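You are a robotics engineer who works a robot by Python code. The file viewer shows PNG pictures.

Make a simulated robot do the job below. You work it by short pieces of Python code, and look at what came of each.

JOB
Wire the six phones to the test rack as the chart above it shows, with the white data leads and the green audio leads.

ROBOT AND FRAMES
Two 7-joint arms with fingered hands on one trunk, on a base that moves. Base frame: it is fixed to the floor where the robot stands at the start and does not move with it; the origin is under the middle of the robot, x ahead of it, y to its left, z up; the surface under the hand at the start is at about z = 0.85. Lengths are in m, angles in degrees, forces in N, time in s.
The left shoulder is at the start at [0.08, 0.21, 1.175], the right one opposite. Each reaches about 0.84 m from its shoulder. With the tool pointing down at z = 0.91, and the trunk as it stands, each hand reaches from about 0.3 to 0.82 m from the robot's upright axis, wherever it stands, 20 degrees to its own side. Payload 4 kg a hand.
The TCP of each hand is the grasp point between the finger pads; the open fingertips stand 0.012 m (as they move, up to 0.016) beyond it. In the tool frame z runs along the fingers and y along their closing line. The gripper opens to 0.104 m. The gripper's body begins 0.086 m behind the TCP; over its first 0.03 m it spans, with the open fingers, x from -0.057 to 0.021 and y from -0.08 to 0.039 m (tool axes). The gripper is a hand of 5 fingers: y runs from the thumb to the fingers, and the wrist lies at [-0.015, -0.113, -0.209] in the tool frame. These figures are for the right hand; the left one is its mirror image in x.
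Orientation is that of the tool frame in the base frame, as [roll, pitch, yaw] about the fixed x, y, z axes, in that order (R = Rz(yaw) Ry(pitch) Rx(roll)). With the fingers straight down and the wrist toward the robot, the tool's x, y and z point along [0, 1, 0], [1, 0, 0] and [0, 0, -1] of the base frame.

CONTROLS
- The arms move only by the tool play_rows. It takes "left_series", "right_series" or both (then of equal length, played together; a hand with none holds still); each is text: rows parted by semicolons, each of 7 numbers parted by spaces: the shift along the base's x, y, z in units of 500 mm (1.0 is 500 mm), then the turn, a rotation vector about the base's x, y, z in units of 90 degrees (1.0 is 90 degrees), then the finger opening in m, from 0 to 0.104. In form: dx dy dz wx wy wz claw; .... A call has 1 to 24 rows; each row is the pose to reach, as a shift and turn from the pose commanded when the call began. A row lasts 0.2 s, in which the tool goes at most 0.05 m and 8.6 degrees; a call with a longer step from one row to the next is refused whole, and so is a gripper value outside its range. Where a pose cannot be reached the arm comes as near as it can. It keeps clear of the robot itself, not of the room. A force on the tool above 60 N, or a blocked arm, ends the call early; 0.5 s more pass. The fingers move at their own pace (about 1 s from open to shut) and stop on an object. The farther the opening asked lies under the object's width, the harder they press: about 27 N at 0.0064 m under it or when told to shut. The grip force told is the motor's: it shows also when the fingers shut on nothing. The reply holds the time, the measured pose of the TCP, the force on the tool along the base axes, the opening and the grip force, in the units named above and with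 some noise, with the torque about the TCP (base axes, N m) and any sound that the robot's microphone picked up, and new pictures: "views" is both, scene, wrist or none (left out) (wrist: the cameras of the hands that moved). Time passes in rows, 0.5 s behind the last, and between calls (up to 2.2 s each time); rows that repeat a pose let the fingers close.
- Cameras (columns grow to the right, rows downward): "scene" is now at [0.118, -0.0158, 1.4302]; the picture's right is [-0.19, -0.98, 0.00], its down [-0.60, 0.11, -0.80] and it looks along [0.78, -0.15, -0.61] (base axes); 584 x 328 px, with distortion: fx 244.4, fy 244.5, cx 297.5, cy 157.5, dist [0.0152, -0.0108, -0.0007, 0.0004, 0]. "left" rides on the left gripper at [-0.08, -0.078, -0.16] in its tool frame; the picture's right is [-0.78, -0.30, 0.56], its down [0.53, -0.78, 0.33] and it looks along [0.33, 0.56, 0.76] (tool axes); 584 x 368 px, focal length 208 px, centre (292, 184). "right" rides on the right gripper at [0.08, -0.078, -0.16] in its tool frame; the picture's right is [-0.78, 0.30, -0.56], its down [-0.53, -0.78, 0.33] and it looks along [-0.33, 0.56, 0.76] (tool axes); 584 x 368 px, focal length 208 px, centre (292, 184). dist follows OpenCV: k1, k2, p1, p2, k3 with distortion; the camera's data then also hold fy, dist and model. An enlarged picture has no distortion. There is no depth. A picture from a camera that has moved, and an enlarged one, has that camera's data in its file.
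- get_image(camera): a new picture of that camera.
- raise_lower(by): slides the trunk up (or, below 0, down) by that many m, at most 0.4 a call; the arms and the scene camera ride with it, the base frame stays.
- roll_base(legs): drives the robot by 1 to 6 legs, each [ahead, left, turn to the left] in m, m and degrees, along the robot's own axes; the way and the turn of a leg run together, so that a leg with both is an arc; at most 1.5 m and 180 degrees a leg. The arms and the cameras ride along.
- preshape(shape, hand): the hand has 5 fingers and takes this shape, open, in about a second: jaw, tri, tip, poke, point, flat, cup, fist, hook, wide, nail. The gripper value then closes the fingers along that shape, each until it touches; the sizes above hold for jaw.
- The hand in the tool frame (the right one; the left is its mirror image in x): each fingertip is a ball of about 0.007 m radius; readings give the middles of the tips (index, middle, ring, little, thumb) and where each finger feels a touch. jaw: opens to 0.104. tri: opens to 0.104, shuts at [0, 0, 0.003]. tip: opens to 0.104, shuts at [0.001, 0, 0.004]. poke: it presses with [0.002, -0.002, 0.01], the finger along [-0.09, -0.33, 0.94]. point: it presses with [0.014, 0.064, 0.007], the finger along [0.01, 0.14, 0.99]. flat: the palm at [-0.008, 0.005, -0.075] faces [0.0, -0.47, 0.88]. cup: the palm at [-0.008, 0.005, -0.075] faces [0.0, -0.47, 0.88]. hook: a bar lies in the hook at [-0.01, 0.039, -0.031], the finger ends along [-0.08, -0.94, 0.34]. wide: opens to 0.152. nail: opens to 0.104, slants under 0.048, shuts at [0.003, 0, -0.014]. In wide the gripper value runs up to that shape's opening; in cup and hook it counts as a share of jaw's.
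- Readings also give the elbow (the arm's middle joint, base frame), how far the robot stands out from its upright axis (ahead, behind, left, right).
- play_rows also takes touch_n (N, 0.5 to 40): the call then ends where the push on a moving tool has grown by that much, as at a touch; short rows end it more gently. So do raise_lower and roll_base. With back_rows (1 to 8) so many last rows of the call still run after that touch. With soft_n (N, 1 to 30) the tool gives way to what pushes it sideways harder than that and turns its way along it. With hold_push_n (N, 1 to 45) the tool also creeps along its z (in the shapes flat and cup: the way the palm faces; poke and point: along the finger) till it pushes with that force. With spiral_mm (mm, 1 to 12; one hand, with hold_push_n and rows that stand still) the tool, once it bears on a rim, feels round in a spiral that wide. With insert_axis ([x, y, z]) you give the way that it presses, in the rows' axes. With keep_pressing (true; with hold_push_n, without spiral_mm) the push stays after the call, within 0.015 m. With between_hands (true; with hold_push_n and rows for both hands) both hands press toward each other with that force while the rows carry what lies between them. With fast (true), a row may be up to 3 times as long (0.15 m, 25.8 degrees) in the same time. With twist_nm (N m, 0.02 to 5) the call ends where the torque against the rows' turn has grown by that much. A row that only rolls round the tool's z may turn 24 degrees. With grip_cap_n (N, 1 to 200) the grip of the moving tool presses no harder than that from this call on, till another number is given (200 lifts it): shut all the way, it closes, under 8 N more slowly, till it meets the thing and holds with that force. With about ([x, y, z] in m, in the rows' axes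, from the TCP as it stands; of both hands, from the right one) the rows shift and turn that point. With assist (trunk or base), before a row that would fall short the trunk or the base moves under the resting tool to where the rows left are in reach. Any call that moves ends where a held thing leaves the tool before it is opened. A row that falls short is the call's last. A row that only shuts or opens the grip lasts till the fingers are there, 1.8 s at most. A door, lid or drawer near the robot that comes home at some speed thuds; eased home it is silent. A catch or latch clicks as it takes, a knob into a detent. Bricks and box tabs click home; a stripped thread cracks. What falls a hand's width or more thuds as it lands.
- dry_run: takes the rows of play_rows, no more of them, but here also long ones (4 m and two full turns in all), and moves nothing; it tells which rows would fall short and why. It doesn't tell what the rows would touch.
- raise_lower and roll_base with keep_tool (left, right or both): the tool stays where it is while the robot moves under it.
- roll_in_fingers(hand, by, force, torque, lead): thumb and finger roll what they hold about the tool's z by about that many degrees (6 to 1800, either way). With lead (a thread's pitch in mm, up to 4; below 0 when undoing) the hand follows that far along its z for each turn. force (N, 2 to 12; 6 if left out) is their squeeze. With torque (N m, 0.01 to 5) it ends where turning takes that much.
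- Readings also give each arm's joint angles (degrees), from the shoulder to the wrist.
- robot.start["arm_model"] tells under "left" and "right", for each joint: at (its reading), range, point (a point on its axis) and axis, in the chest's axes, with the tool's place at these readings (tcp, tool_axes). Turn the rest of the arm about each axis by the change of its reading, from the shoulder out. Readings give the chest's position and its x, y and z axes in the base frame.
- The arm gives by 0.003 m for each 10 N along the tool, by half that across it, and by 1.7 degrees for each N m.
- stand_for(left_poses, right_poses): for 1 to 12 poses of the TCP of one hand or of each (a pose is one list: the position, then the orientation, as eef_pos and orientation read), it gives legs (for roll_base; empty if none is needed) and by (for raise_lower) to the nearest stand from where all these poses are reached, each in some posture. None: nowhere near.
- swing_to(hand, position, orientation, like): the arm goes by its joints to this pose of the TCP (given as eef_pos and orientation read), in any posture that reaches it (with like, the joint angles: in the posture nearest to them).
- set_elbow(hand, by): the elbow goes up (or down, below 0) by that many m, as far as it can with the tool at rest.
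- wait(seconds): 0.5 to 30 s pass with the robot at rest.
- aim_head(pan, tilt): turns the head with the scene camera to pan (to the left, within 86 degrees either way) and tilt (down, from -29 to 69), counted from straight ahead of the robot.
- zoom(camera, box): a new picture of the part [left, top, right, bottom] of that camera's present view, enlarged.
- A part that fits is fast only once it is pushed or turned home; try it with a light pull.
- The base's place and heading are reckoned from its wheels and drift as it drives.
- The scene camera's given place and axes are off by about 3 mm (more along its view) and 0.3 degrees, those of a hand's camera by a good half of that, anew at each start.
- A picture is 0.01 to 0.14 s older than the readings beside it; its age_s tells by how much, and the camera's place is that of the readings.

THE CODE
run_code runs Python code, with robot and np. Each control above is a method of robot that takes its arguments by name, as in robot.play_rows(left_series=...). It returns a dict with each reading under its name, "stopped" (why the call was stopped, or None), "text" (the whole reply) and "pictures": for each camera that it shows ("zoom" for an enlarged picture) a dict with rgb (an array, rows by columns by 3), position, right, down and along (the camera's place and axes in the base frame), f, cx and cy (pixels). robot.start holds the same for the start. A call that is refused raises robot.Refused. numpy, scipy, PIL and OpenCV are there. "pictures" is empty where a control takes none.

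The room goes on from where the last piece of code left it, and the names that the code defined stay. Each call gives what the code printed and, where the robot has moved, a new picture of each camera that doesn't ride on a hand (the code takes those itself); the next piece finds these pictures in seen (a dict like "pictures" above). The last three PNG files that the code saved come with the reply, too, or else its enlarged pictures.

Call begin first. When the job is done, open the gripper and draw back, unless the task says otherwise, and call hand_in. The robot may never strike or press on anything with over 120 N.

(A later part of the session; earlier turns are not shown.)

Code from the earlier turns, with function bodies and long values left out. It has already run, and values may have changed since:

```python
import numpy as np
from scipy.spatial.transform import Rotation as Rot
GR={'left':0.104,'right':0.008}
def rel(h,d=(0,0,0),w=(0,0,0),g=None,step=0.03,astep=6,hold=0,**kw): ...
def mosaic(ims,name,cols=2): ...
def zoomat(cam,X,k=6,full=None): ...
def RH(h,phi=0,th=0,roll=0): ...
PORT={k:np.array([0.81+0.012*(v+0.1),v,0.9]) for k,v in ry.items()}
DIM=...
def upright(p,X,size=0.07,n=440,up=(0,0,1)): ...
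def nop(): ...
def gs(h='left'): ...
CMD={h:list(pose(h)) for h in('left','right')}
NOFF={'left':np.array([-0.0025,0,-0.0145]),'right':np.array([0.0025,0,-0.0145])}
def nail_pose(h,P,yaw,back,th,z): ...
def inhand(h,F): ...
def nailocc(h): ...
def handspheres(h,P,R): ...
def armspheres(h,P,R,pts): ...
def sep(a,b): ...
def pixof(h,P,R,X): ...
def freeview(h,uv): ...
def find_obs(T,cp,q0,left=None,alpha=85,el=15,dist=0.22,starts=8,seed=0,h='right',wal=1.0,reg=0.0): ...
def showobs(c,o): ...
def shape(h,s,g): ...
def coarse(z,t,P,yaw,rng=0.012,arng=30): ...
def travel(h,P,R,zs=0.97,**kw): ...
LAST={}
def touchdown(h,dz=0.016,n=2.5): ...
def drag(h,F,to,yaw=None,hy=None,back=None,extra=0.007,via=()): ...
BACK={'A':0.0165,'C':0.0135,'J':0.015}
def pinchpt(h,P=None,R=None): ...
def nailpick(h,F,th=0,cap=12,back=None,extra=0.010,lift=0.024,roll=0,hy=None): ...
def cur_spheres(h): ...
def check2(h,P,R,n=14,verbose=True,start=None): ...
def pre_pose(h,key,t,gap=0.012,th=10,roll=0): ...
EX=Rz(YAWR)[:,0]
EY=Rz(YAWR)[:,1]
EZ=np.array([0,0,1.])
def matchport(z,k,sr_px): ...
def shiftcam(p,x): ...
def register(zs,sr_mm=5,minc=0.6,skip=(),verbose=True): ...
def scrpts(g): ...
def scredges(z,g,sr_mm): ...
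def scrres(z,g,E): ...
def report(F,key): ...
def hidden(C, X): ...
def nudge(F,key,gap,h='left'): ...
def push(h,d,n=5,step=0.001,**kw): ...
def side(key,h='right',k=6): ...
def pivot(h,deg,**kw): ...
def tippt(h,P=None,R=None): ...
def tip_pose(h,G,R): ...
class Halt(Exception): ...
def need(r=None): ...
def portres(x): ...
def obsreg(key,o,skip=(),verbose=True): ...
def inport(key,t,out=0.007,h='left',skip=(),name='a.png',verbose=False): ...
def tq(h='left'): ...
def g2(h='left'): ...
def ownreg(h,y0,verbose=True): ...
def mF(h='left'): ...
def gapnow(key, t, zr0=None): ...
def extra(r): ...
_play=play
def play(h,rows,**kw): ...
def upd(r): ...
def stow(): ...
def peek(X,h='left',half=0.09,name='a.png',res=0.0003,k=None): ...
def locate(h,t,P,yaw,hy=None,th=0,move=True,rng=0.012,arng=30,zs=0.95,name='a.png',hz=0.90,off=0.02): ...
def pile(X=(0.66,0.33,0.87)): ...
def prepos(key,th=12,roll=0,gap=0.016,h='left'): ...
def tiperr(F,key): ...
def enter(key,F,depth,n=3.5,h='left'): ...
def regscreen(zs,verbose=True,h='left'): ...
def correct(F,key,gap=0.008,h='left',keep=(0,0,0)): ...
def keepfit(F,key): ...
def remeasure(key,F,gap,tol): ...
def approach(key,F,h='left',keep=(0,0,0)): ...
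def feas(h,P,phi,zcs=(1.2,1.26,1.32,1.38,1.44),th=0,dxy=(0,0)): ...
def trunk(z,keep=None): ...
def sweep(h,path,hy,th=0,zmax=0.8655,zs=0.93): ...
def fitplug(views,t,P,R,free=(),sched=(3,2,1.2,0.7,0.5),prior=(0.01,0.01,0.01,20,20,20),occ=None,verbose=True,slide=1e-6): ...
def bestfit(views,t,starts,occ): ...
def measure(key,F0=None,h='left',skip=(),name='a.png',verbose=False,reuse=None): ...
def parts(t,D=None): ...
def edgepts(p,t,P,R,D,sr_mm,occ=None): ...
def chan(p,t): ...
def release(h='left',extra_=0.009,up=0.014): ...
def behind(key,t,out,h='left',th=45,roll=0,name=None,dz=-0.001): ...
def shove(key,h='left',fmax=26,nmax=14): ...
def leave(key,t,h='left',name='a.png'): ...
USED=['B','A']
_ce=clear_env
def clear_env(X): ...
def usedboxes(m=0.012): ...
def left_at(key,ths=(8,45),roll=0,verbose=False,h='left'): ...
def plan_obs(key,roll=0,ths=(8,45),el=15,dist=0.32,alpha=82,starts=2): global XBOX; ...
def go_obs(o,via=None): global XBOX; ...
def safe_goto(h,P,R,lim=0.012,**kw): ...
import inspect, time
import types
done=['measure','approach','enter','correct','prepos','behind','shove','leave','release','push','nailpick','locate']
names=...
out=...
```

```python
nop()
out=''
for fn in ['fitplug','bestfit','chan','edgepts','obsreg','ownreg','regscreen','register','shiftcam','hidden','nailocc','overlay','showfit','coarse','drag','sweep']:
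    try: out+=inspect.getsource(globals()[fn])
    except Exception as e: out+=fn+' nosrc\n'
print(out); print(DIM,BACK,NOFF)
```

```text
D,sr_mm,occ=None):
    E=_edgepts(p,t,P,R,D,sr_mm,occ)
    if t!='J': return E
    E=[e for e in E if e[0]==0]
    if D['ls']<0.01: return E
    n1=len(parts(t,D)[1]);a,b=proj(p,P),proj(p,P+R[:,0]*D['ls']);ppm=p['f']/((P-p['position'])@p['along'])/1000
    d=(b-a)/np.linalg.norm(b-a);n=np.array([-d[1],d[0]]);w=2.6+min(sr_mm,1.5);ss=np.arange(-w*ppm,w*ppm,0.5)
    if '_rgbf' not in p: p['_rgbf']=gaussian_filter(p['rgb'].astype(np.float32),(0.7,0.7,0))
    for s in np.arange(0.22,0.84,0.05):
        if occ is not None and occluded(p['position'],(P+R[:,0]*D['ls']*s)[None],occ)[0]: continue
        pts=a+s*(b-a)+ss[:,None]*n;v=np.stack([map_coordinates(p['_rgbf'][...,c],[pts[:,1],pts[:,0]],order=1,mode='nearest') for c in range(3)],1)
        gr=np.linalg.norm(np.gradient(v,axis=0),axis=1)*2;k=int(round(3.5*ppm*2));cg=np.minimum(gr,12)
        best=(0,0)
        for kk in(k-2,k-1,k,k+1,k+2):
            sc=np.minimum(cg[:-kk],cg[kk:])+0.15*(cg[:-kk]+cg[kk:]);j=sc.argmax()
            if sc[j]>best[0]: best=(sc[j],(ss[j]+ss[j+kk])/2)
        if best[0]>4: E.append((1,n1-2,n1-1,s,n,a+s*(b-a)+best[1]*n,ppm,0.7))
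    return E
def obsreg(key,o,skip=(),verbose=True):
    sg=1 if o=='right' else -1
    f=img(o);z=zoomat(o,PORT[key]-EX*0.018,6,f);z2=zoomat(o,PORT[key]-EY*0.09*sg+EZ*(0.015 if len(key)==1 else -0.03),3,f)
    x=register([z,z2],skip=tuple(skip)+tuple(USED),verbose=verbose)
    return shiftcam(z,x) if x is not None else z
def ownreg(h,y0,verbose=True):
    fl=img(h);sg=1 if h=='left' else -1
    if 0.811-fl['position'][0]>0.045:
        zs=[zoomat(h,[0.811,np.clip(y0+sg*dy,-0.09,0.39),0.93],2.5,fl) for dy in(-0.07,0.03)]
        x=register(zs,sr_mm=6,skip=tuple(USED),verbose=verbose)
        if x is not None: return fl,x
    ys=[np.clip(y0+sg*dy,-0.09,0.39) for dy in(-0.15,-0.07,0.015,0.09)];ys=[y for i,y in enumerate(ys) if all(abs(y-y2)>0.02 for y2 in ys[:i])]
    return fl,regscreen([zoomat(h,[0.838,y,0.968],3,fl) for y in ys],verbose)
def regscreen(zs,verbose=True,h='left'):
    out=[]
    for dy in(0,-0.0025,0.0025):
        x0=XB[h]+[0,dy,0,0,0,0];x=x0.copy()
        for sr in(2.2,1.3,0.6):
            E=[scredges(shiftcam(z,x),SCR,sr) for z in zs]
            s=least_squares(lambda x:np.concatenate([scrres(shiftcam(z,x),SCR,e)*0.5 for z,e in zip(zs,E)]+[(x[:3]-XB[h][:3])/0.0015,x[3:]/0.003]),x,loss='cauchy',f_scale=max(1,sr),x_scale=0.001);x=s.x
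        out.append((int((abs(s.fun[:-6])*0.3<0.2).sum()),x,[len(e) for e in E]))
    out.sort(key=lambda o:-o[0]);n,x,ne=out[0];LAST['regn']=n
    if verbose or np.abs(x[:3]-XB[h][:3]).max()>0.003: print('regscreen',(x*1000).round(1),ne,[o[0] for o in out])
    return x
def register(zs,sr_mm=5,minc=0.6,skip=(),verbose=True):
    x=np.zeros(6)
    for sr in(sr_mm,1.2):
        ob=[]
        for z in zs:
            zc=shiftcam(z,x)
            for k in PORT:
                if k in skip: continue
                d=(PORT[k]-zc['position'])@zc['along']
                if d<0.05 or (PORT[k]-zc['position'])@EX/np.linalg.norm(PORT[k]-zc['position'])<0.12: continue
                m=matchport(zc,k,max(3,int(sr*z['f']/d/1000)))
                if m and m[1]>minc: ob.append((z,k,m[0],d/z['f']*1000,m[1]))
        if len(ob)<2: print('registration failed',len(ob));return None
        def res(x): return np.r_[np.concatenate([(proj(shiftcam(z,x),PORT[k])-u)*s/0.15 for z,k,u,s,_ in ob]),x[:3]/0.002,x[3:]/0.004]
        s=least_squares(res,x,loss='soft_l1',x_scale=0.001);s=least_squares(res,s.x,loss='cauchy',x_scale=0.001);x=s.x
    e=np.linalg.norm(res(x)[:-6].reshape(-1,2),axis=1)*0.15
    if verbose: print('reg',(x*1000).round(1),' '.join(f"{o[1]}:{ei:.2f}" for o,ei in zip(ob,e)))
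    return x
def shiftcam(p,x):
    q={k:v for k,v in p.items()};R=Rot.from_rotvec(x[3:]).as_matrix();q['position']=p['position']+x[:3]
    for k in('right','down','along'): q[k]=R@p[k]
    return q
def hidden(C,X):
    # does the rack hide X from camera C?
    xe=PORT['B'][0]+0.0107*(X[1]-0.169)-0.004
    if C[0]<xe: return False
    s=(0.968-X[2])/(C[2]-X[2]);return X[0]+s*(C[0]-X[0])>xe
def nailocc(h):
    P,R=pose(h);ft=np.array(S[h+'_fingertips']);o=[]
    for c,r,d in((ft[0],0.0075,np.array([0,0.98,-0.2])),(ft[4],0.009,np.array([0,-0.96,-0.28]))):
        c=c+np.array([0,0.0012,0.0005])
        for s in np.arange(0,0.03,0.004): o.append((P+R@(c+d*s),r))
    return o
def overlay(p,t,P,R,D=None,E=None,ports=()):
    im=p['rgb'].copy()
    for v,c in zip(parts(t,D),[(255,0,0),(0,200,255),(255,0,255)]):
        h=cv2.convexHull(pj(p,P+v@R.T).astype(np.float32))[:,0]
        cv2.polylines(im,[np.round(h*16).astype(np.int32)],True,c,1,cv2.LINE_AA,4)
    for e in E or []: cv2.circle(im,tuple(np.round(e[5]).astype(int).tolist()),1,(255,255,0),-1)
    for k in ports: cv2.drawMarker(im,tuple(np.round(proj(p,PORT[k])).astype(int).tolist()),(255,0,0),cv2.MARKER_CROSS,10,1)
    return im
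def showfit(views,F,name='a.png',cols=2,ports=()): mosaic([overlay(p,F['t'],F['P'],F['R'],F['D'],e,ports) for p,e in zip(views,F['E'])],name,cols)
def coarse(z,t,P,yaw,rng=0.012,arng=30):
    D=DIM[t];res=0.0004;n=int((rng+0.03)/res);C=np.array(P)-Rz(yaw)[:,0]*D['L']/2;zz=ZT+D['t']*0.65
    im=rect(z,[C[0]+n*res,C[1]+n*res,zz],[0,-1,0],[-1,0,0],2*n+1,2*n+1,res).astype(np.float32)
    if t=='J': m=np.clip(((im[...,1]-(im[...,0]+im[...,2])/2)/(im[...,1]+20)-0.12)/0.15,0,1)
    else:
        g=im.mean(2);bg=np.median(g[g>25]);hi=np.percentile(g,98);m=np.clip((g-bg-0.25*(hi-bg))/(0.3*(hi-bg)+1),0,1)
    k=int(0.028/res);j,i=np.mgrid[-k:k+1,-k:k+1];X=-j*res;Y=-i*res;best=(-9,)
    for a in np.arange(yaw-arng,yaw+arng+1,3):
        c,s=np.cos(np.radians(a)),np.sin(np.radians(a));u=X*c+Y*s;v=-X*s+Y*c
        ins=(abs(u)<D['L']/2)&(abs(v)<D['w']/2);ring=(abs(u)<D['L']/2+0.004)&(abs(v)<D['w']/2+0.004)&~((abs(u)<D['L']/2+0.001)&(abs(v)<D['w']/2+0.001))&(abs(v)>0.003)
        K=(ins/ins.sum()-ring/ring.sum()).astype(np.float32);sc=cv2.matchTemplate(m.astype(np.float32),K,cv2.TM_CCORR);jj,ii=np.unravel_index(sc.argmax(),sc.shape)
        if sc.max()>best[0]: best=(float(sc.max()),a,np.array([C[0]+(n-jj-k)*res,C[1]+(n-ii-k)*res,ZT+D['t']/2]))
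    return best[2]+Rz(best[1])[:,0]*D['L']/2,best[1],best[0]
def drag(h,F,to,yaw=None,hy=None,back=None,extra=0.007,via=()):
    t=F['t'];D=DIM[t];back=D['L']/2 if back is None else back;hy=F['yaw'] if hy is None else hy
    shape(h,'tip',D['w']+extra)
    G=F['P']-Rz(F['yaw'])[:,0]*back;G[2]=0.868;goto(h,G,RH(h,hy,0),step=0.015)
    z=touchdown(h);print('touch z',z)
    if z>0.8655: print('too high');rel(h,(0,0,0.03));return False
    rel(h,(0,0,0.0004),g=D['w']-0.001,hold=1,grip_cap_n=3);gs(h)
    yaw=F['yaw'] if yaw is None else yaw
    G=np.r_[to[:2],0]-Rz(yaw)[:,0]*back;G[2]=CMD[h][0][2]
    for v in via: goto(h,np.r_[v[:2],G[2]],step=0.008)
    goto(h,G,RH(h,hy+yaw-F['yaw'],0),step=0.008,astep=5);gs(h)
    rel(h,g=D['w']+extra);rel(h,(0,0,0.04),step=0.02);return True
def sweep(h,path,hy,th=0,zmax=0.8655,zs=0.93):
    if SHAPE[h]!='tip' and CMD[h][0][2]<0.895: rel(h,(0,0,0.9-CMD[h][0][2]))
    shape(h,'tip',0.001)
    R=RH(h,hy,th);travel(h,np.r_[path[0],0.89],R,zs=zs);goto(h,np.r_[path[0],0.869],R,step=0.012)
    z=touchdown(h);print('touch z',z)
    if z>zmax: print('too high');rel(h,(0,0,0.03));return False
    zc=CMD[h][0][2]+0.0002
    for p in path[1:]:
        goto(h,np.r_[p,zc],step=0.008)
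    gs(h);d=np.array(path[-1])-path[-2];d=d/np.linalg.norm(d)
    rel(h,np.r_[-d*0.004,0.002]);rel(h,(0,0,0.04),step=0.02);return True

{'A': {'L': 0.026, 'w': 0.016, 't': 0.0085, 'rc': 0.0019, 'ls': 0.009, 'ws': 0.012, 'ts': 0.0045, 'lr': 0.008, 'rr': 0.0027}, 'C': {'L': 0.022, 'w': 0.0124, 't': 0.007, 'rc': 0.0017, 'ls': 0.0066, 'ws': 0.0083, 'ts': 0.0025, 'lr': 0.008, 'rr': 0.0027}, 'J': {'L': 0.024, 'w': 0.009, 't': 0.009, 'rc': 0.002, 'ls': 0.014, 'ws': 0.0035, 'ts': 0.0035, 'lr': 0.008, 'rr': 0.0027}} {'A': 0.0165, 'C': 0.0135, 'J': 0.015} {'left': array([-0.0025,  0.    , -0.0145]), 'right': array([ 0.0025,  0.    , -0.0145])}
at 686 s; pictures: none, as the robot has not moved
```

```python
nop()
out=''
for fn in ['nop','pose','play','rel','goto','safe_goto','fitplug','bestfit','chan','_edgepts','parts']:
    try: out+=inspect.getsource(globals()[fn])
    except Exception as e: out+=fn+' nosrc\n'
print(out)
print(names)
F=measure('1',verbose=True)
gs()
```

```text
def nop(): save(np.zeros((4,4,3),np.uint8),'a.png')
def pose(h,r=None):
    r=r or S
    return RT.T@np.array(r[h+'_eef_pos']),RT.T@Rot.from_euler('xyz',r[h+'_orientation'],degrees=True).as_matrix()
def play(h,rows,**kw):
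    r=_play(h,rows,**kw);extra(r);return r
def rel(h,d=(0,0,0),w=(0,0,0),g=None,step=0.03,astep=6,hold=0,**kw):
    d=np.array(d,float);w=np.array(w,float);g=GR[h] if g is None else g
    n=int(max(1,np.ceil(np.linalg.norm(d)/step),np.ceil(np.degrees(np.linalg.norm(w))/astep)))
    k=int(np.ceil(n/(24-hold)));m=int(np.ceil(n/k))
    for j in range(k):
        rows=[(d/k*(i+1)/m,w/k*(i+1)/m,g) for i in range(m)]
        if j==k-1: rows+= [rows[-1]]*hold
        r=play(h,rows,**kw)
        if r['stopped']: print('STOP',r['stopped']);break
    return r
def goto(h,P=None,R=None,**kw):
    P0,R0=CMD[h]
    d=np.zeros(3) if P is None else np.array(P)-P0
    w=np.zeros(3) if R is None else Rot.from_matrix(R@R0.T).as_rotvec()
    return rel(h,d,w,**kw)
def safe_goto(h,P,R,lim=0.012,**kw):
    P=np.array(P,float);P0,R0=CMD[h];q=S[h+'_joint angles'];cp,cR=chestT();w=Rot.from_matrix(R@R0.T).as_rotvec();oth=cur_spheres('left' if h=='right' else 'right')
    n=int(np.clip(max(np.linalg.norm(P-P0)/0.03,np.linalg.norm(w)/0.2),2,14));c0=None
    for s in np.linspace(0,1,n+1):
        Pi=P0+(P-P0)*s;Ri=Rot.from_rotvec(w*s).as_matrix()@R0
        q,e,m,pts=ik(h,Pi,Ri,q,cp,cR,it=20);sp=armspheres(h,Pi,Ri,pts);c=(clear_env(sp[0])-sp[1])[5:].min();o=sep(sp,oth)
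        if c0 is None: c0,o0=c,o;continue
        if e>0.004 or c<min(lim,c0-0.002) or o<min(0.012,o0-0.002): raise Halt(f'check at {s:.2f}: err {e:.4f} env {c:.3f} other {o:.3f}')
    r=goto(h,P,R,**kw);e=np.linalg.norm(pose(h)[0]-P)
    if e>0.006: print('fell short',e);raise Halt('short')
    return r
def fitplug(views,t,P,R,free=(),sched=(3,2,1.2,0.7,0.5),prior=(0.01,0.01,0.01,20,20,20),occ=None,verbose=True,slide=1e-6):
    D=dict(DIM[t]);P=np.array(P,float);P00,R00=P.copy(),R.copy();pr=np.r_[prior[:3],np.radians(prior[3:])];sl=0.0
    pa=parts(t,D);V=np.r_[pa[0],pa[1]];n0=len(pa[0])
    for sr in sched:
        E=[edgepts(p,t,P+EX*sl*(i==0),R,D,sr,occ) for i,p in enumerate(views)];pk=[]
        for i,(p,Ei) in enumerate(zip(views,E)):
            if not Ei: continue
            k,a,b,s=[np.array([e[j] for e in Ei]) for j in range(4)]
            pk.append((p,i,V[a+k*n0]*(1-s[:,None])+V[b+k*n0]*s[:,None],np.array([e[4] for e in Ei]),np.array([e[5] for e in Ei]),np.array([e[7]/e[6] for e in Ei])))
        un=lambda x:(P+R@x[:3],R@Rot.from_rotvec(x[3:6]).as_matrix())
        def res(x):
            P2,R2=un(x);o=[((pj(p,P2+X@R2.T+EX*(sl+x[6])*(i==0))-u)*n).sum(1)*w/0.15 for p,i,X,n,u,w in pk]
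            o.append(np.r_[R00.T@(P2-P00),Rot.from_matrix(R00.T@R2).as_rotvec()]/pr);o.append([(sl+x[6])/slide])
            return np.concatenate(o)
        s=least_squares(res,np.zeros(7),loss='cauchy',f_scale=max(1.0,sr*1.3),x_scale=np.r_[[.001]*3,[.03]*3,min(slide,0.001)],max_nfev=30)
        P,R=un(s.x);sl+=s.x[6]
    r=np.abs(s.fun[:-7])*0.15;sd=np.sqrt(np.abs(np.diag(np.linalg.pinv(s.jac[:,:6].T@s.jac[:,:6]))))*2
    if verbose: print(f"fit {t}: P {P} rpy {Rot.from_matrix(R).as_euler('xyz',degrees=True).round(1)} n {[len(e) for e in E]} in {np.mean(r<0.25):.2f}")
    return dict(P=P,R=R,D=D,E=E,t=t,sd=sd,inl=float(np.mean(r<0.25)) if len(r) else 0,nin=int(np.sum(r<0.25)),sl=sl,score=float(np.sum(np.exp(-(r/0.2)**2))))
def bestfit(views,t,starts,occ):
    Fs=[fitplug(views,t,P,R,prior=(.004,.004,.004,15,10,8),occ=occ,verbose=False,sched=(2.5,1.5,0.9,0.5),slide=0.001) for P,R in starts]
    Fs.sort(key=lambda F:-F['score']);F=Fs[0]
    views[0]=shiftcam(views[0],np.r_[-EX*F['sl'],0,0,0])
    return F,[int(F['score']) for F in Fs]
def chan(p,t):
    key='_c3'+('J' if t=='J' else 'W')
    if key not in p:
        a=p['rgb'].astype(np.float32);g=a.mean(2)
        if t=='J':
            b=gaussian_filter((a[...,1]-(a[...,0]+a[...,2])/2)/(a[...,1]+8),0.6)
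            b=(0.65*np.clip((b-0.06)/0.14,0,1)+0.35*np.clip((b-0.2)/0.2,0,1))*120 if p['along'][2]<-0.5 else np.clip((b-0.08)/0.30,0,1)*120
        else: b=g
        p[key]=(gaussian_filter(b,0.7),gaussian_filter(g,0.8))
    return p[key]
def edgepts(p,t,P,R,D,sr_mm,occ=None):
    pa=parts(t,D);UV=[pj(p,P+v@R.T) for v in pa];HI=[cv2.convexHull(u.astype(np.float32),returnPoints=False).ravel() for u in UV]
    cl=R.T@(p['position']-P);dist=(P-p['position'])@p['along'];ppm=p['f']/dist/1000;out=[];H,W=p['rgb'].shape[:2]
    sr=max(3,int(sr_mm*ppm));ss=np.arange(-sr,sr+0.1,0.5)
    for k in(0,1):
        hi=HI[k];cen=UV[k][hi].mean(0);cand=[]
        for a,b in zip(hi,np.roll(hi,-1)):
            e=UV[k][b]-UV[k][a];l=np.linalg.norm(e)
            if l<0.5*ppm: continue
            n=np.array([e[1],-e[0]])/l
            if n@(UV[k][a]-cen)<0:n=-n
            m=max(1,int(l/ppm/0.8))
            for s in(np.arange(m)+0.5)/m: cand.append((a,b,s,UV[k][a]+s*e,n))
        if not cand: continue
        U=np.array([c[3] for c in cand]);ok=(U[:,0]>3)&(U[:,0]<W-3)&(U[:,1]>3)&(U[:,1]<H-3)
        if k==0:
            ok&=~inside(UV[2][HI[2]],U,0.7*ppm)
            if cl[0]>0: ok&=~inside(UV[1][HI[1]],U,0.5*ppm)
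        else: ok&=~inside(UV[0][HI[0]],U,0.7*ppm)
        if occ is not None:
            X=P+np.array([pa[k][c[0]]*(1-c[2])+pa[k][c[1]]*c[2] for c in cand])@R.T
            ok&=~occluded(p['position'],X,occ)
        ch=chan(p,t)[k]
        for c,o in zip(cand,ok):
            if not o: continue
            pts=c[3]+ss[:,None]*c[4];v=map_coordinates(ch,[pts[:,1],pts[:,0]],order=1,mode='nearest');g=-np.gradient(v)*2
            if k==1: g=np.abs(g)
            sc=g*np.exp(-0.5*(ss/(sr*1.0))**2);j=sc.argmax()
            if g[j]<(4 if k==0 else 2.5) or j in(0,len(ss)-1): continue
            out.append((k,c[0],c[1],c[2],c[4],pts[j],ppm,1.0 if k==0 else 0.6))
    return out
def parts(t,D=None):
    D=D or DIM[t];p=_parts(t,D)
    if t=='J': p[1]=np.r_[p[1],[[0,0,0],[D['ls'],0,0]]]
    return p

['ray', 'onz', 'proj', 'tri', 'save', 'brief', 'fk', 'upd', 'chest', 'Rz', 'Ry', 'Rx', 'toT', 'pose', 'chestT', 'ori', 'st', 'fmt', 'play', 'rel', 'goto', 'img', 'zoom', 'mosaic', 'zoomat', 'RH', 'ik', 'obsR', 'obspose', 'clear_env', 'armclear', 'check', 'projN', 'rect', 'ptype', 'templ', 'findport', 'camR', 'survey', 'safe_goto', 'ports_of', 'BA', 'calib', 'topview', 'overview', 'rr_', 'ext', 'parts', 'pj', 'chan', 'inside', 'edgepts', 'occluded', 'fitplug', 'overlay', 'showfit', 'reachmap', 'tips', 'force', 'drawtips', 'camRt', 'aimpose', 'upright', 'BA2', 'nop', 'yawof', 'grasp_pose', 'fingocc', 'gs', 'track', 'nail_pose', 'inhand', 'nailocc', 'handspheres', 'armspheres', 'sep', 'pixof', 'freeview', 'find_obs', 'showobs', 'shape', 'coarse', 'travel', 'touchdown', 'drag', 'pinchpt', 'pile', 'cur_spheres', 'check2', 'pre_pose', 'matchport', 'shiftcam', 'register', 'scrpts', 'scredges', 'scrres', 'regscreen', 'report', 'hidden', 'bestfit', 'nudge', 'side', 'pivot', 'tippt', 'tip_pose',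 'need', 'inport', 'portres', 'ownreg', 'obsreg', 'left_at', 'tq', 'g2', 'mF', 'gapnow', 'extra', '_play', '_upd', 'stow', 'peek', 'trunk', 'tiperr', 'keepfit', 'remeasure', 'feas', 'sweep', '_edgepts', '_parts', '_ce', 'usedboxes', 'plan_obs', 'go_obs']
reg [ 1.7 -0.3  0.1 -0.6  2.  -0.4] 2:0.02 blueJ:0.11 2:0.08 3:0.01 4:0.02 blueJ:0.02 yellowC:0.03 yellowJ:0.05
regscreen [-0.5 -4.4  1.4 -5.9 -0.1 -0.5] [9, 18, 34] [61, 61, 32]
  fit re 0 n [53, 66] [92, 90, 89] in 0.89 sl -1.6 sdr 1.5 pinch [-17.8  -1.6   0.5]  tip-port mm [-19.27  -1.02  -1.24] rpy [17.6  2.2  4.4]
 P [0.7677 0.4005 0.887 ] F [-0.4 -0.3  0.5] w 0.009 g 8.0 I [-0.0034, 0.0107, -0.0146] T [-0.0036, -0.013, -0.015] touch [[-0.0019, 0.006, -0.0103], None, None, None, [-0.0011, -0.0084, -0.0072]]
at 686 s; pictures: a.png
```

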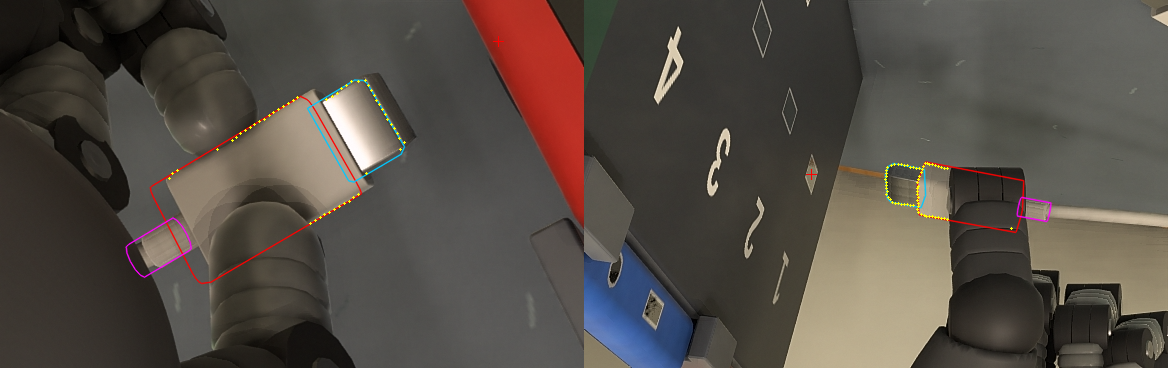

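```python
nop()
try:
    F=approach('1',F)
except Halt as e: print('HALT',e)
gs();mosaic(LAST['fit'],'a.png')
```

```text
fit re 0 n [70, 84] [103, 101, 100] in 0.85 sl -1.4 sdr 0.8 pinch [-18.    0.1  -1.6]  tip-port mm [-11.93   0.87  -0.91] rpy [0.6 0.5 2.3]
  fit re 1 n [69, 85] [97, 96, 94] in 0.82 sl -0.5 sdr 0.8 pinch [-16.1  -0.4  -1.5]  tip-port mm [-5.42 -0.04 -0.69] rpy [-0.3  1.2  0.1]
  fit re 1 n [67, 86] [87, 86, 85] in 0.76 sl -0.6 sdr 0.9 pinch [-17.7  -0.1  -1.2]  tip-port mm [-3.05 -0.7  -0.15] rpy [-3.2  1.3 -0.1]
  fit re 1 n [69, 74] [85, 83, 83] in 0.81 sl -0.5 sdr 0.9 pinch [-17.8  -1.1  -2.4]  tip-port mm [-1.6   0.79  0.81] rpy [-3.1  0.2  0. ]
 P [0.7871 0.401  0.888 ] F [ 0.   0.2 -0.3] w 0.009 g 8.7 I [-0.0034, 0.0107, -0.0146] T [-0.0026, -0.014, -0.0151] touch [[-0.0013, 0.0064, -0.0098], None, None, None, [-0.0021, -0.0094, -0.0096]]
at 689 s; pictures: scene, a.png
```

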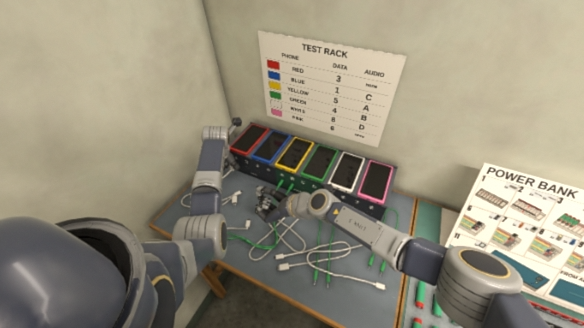

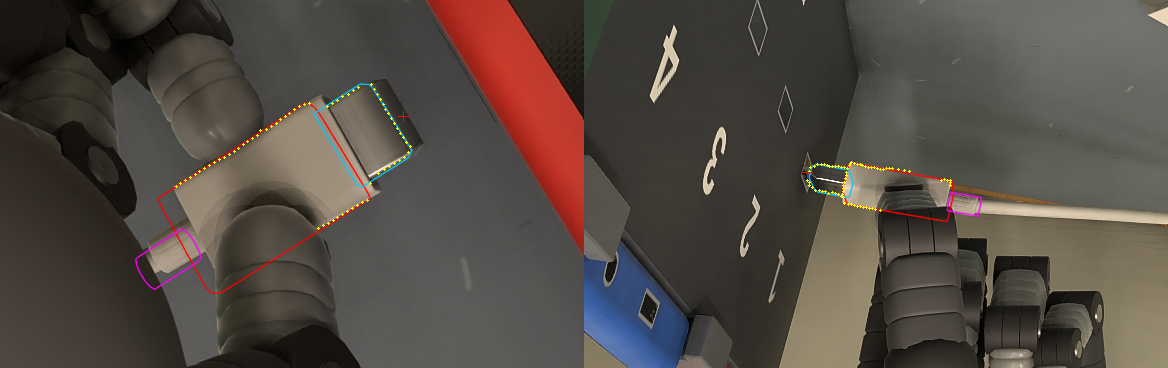

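```python
nop()
r=enter('1',F,0.007,n=3.5);g2()
mosaic([side('1'),zoomat('left',pinchpt('left'),4)],'a.png')
```

```text
push stopped in row 9 (left hand): the force on the tool changed  [] P [0.7927 0.4    0.8869] F [-0.8  1.2  0.1] w 0.009 g 7.5 I [-0.0029, 0.0106, -0.0128] T [-0.0024, -0.0146, -0.0151] touch [[-0.0009, 0.0065, -0.0102], None, None, None, [-0.001, -0.0094, -0.0094]]
 P [0.7927 0.4    0.8869] F [-0.8  1.2  0.1] T [ 0.01 -0.02  0.01] w 0.009 g 7.5 tI [-0.0009, 0.0065, -0.0102] tT [-0.001, -0.0094, -0.0094]
at 692 s; pictures: scene, a.png
```

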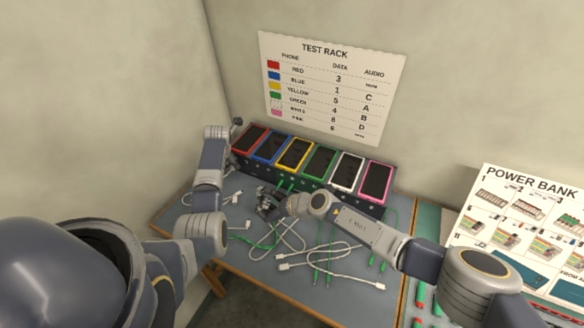

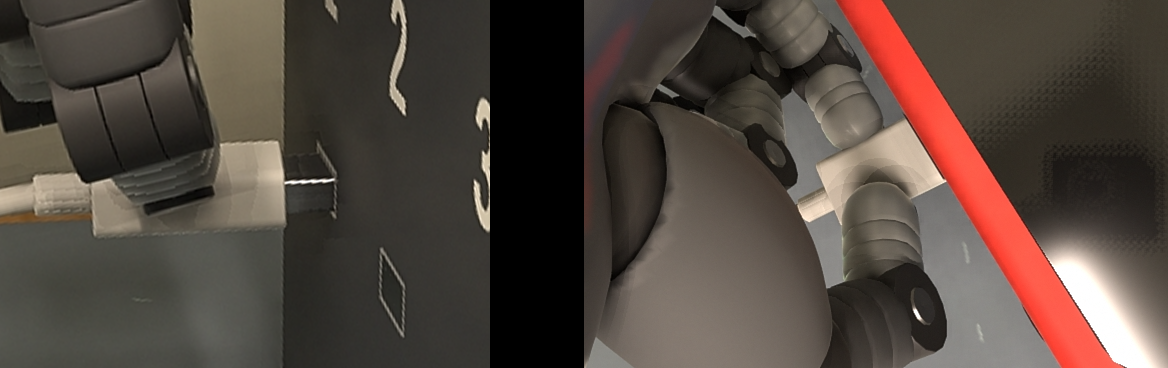

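```python
nop()
def wig(h,adv,w=0.0007,ax=None,lat=True):
    F_=mF(h);l=np.clip(np.array([0,F_[1],F_[2]])*0.0003,-0.0008,0.0008) if lat else np.zeros(3)
    d=EX*adv+l;g=GR[h]
    rows=[(d*0.4+EY*w,(0,0,0),g),(d*0.6+EZ*w,(0,0,0),g),(d*0.8-EY*w,(0,0,0),g),(d-EZ*w,(0,0,0),g),(d,(0,0,0),g),(d,(0,0,0),g),(d,(0,0,0),g)]
    r=play(h,rows);g2(h);print(r.get('heard') or '',r['stopped'] or '',end='');return r
ims=[]
for i in range(2):
    wig('left',0.002);ims.append(side('1'))
mosaic(ims,'a.png')
```

```text
P [0.793  0.4005 0.8867] F [-3.1 -0.3  0. ] T [ 0.02 -0.03 -0.02] w 0.009 g 8.4 tI [-0.0011, 0.0066, -0.0097] tT [-0.0032, -0.0085, -0.0095] 
  P [0.7918 0.3994 0.8874] F [-4.3  0.4  0.3] T [ 0.01 -0.08  0.01] w 0.0089 g 8.0 tI [-0.0009, 0.0063, -0.0096] tT [-0.0025, -0.009, -0.0093]
at 695 s; pictures: scene, a.png
```

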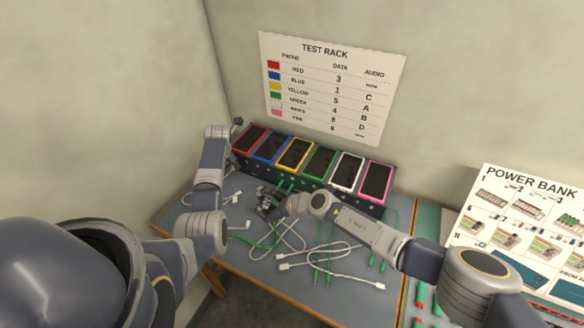

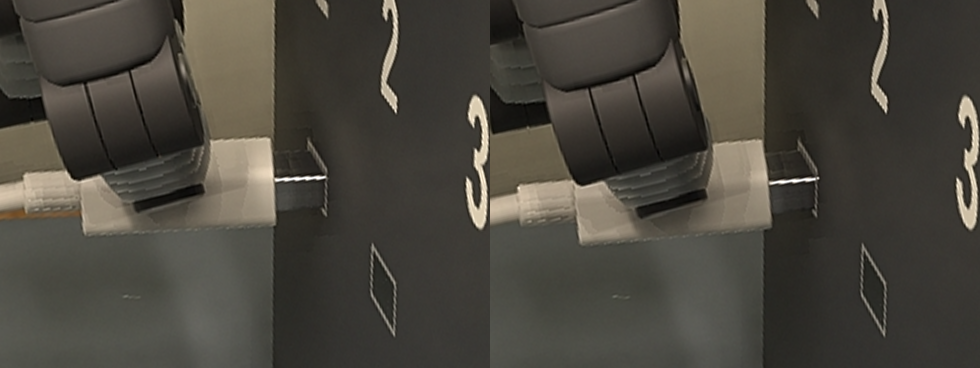

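```python
nop()
ims=[]
print(CMD['left'][0])
rel('left',(0,0,0.0007))
for i in range(2):
    r=wig('left',0.002);ims.append(side('1'))
    if r.get('heard'): break
print(CMD['left'][0])
ims.append(zoomat('left',pinchpt('left'),5))
mosaic(ims,'a.png')
```

```text
[0.7967 0.4002 0.8869]
 P [0.795  0.4004 0.8876] F [-5.3  0.5  0.6] T [-0.02 -0.06  0.02] w 0.0089 g 8.3 tI [-0.0009, 0.0052, -0.0099] tT [-0.0031, -0.0085, -0.0086] 
  P [0.7971 0.4013 0.8872] F [-5.2 -0.1 -0. ] T [ 0.01 -0.05 -0.01] w 0.0089 g 7.6 tI [-0.0009, 0.006, -0.0097] tT [-0.0045, -0.0088, -0.0094] 
 [0.8007 0.4004 0.8878]
at 698 s; pictures: scene, a.png
```

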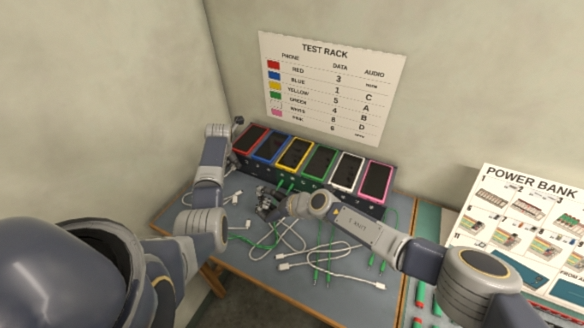

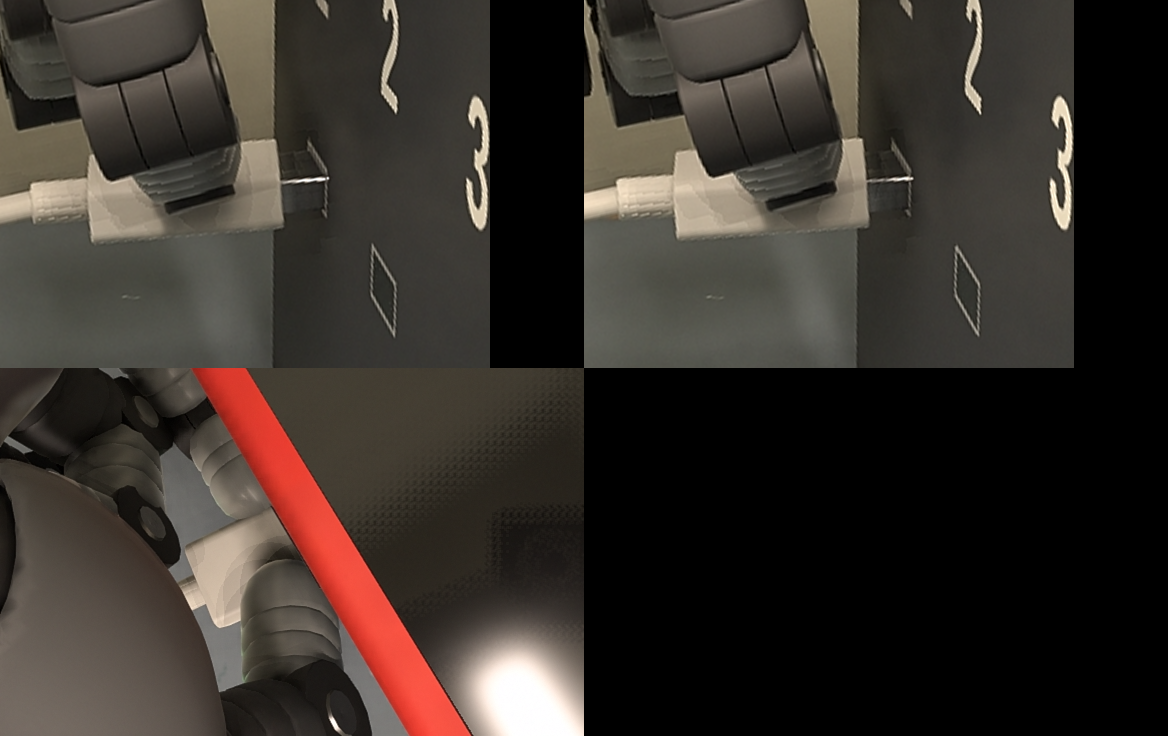

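```python
nop()
X=PORT['1']+[-0.02,-0.01,0.04]
z=zoomat('right',X,2.2);a=upright(z,X,0.16,500)
b=zoomat('scene',X,6)
mosaic([a,b],'a.png');print(Rot.from_matrix(CMD['left'][1]@RH('left',0,0).T).as_euler('xyz',degrees=True))
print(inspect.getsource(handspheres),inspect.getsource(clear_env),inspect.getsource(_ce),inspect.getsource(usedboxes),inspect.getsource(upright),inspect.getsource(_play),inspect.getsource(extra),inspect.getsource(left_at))
```

```text
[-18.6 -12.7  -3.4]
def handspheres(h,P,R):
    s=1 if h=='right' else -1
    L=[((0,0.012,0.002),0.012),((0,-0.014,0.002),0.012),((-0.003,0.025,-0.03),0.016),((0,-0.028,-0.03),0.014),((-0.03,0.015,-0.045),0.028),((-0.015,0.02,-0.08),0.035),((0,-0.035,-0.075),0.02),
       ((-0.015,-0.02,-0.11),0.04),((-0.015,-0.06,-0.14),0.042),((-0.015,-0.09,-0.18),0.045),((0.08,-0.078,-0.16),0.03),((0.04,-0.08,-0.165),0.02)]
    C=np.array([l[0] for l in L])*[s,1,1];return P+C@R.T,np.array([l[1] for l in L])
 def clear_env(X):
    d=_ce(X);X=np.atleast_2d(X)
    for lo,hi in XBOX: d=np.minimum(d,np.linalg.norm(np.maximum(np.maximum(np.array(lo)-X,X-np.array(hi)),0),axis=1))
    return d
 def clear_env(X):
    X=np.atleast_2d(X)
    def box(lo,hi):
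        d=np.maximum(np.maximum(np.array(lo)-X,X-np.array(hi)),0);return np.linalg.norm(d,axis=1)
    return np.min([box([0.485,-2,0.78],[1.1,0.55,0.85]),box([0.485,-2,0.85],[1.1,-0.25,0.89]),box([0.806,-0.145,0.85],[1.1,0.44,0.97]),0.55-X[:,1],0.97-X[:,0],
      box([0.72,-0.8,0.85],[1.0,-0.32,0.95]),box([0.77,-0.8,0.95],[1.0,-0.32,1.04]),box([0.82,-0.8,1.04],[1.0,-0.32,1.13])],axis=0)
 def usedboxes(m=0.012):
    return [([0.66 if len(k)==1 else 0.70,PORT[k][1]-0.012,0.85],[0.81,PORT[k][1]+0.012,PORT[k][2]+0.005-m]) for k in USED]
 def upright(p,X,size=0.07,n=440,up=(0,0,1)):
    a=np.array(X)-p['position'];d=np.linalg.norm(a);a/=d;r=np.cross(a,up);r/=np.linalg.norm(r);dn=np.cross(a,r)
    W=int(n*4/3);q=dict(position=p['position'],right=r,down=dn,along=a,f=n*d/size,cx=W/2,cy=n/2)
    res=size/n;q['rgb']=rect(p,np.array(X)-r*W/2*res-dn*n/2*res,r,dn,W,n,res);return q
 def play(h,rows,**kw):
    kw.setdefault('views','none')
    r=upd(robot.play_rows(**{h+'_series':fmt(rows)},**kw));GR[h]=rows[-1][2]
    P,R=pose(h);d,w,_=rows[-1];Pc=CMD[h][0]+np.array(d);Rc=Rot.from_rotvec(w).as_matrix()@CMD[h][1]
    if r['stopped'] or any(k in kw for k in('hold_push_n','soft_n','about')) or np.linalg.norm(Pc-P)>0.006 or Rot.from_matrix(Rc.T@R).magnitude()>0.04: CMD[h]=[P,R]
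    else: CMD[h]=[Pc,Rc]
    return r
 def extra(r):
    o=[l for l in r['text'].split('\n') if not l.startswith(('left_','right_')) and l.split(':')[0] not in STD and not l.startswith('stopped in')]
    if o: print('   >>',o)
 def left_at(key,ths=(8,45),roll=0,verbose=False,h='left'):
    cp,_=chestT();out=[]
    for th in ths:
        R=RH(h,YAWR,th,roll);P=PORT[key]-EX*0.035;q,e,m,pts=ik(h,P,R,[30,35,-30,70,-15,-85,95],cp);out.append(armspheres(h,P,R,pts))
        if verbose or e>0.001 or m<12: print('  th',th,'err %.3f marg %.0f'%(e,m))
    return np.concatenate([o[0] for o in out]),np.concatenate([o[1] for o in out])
at 698 s; pictures: a.png
```

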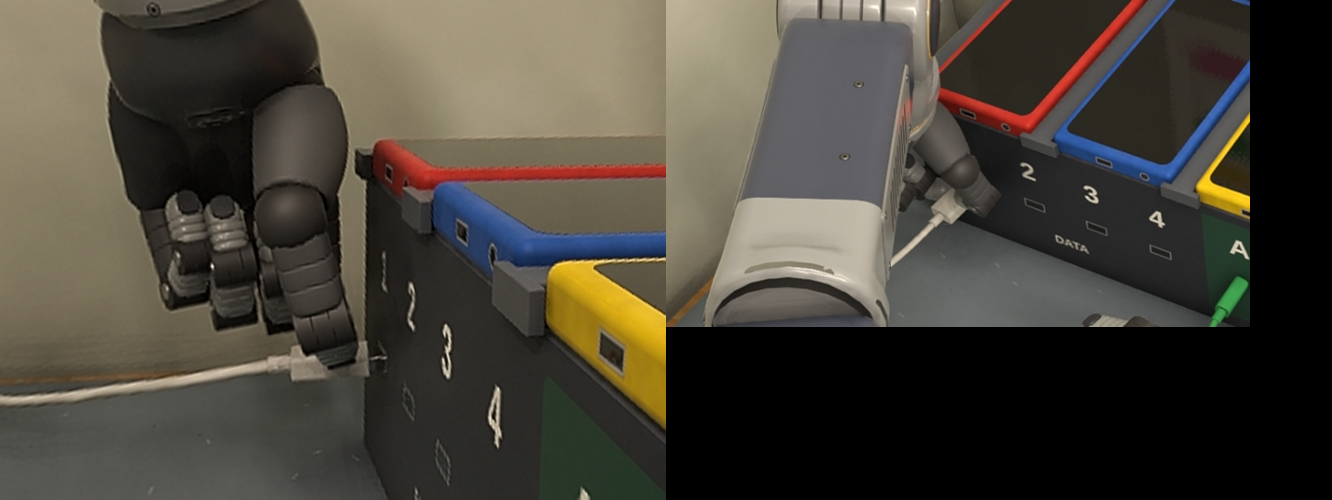

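```python
nop()
ims=[]
rel('left',-EX*0.001,g=0,hold=1,grip_cap_n=13);g2()
rel('left',g=0,hold=1,grip_cap_n=20);g2();ims.append(side('1'))
for i in range(3):
    r=wig('left',0.0025);ims.append(side('1'))
    if r.get('heard'): break
mosaic(ims,'a.png')
```

```text
P [0.7971 0.4012 0.8873] F [-4.  -0.5  0.2] T [ 0.   -0.04 -0.04] w 0.0091 g 12.4 tI [0.0, 0.0054, -0.0102] tT [-0.005, -0.0088, -0.0092] 
 P [0.7969 0.4014 0.8874] F [-4.6 -0.3  0.1] T [-0.04 -0.03 -0.04] w 0.0082 g 20.4 tI [-0.0013, 0.0059, -0.01] tT [-0.0042, -0.0093, -0.0082] 
 P [0.7976 0.4014 0.8875] F [-7.1 -0.1  0.2] T [-0.04 -0.11 -0.05] w 0.0078 g 19.8 tI [-0.0012, 0.0055, -0.01] tT [-0.0039, -0.0093, -0.0081] 
  P [0.7978 0.4002 0.8876] F [-9.4  0.1  1.4] T [-0.06 -0.09  0.  ] w 0.0077 g 20.3 tI [-0.0021, 0.0058, -0.0106] tT [-0.0035, -0.009, -0.0085] 
  P [0.8001 0.4003 0.8881] F [-12.8   0.1   2.7] T [-0.09 -0.14 -0.02] w 0.0073 g 20.0 tI [-0.0034, 0.0051, -0.0113] tT [-0.0039, -0.0092, -0.0082]
at 704 s; pictures: scene, a.png
```

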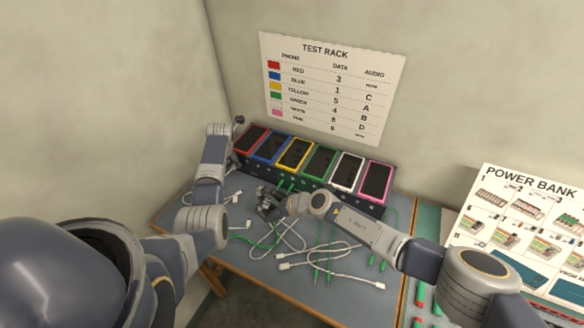

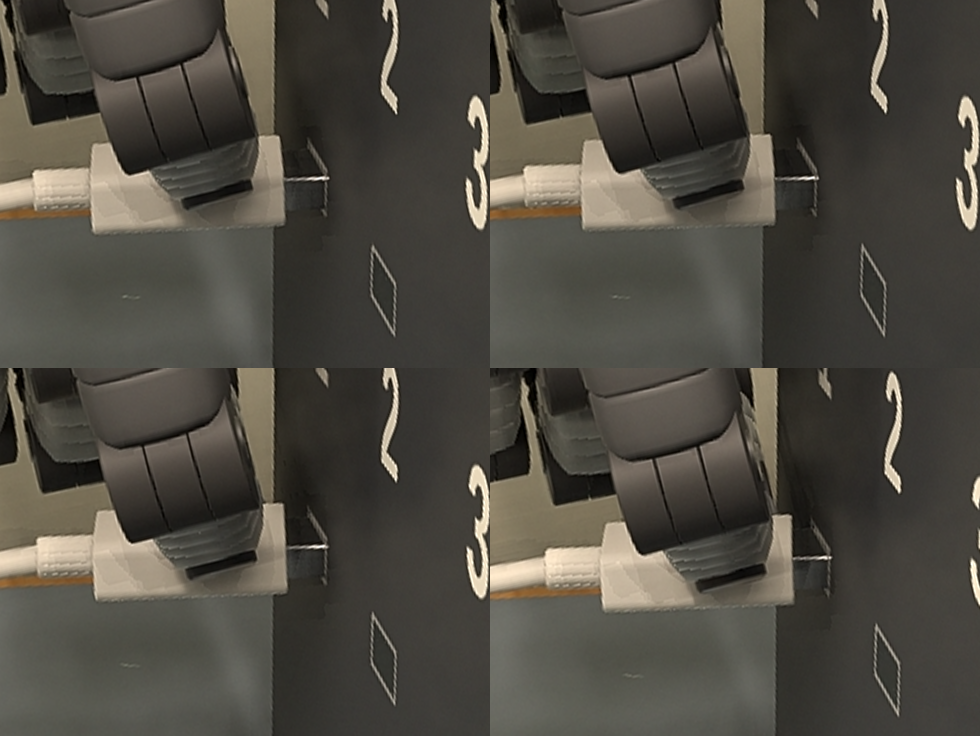

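```python
nop()
ims=[]
rel('left',-EX*0.004-EZ*0.0005,step=0.002,hold=2);g2();ims.append(side('1'))
rel('left',g=0.016,hold=2);g2();ims.append(side('1'))
ims.append(zoomat('left',pinchpt('left'),5))
mosaic(ims,'a.png')
```

```text
P [0.7998 0.4003 0.8881] F [-6.8  1.   0.4] T [-0.06 -0.05 -0.01] w 0.0072 g 20.1 tI [-0.005, 0.0063, -0.0103] tT [-0.0042, -0.0088, -0.008] 
 P [0.7995 0.4006 0.8873] F [-0.6 -0.5  0.5] T [-0.02  0.    0.  ] w 0.0171 g 0.0 tI None tT None
at 708 s; pictures: scene, a.png
```

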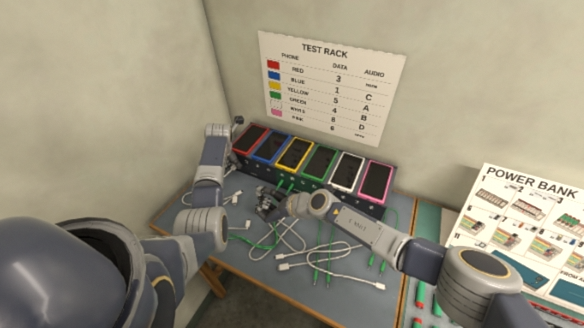

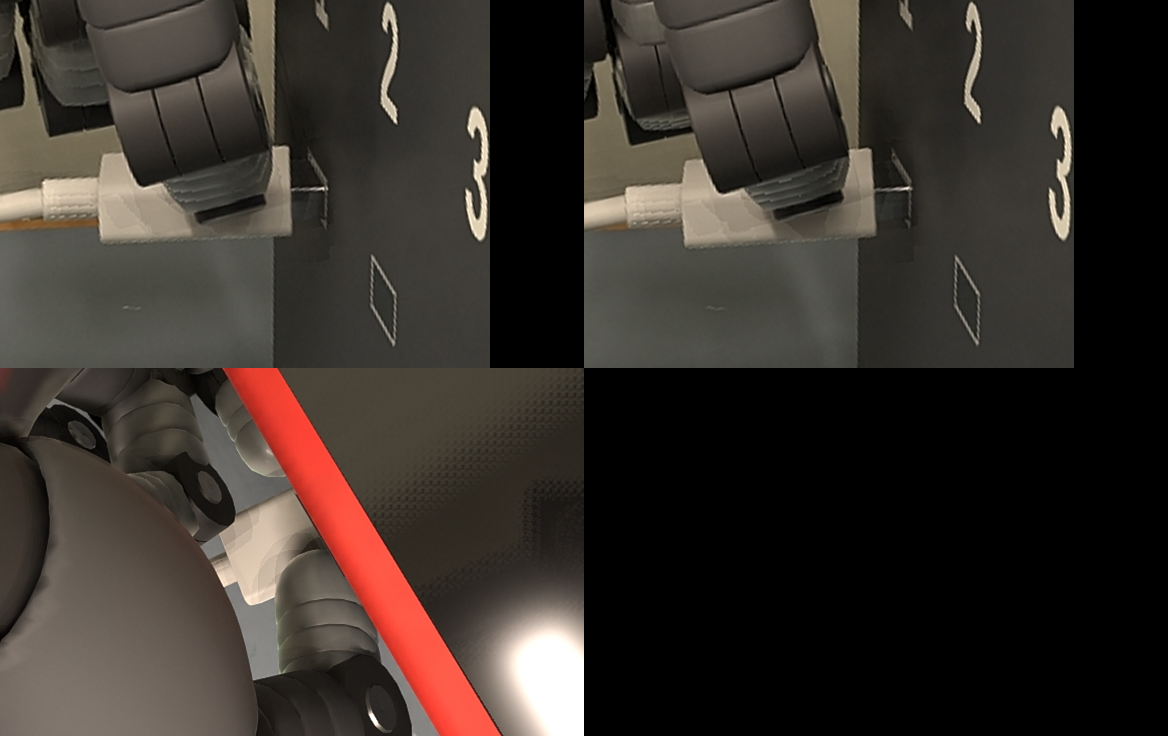

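```python
nop()
release();USED.append('1')
try: Fp=behind('1','A',0.005)
except Halt as e: print('HALT',e)
mosaic(LAST['ip']+[side('1'),zoomat('left',PORT['1']-EX*0.025,5)],'a.png')
```

```text
inport 1: face-port mm [-8.06  0.59 -0.59] rpy [-2.4 -4.3 -8.9] n [84, 82] [147, 136, 133] off [-1.4 -3.8  0.9]
 P [0.7702 0.4072 0.8971] F [-1.  -0.   0.3] T [0.   0.02 0.  ] w 0.0 g 12.1 tI None tT None
at 720 s; pictures: scene, a.png
```

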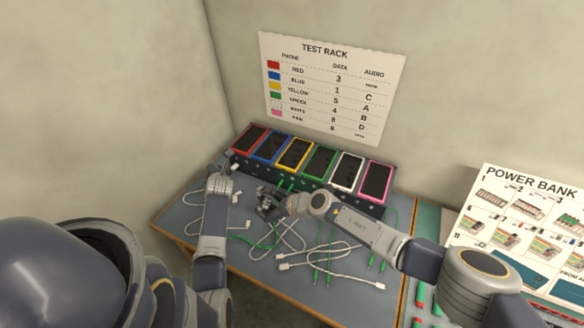

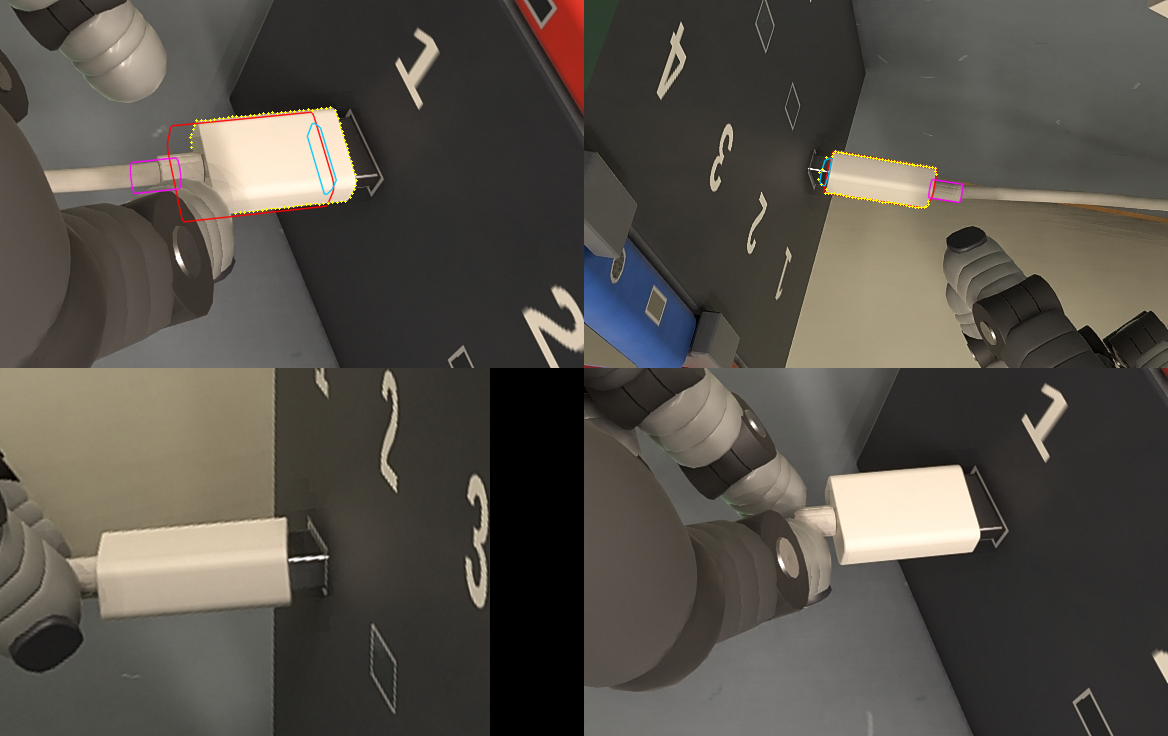

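```python
nop()
rel('left',g=0.014,hold=1);rel('left',(0.002,0,0.0035),step=0.003);rel('left',g=0,hold=2,grip_cap_n=12);g2()
mosaic([side('1'),zoomat('left',PORT['1']-EX*0.025,5)],'a.png')
```

```text
P [0.7717 0.4089 0.9004] F [-0.4 -0.3  0.4] T [-0.01 -0.03 -0.01] w 0.0001 g 12.0 tI None tT [-0.0025, -0.0091, 0.0113]
at 723 s; pictures: scene, a.png
```

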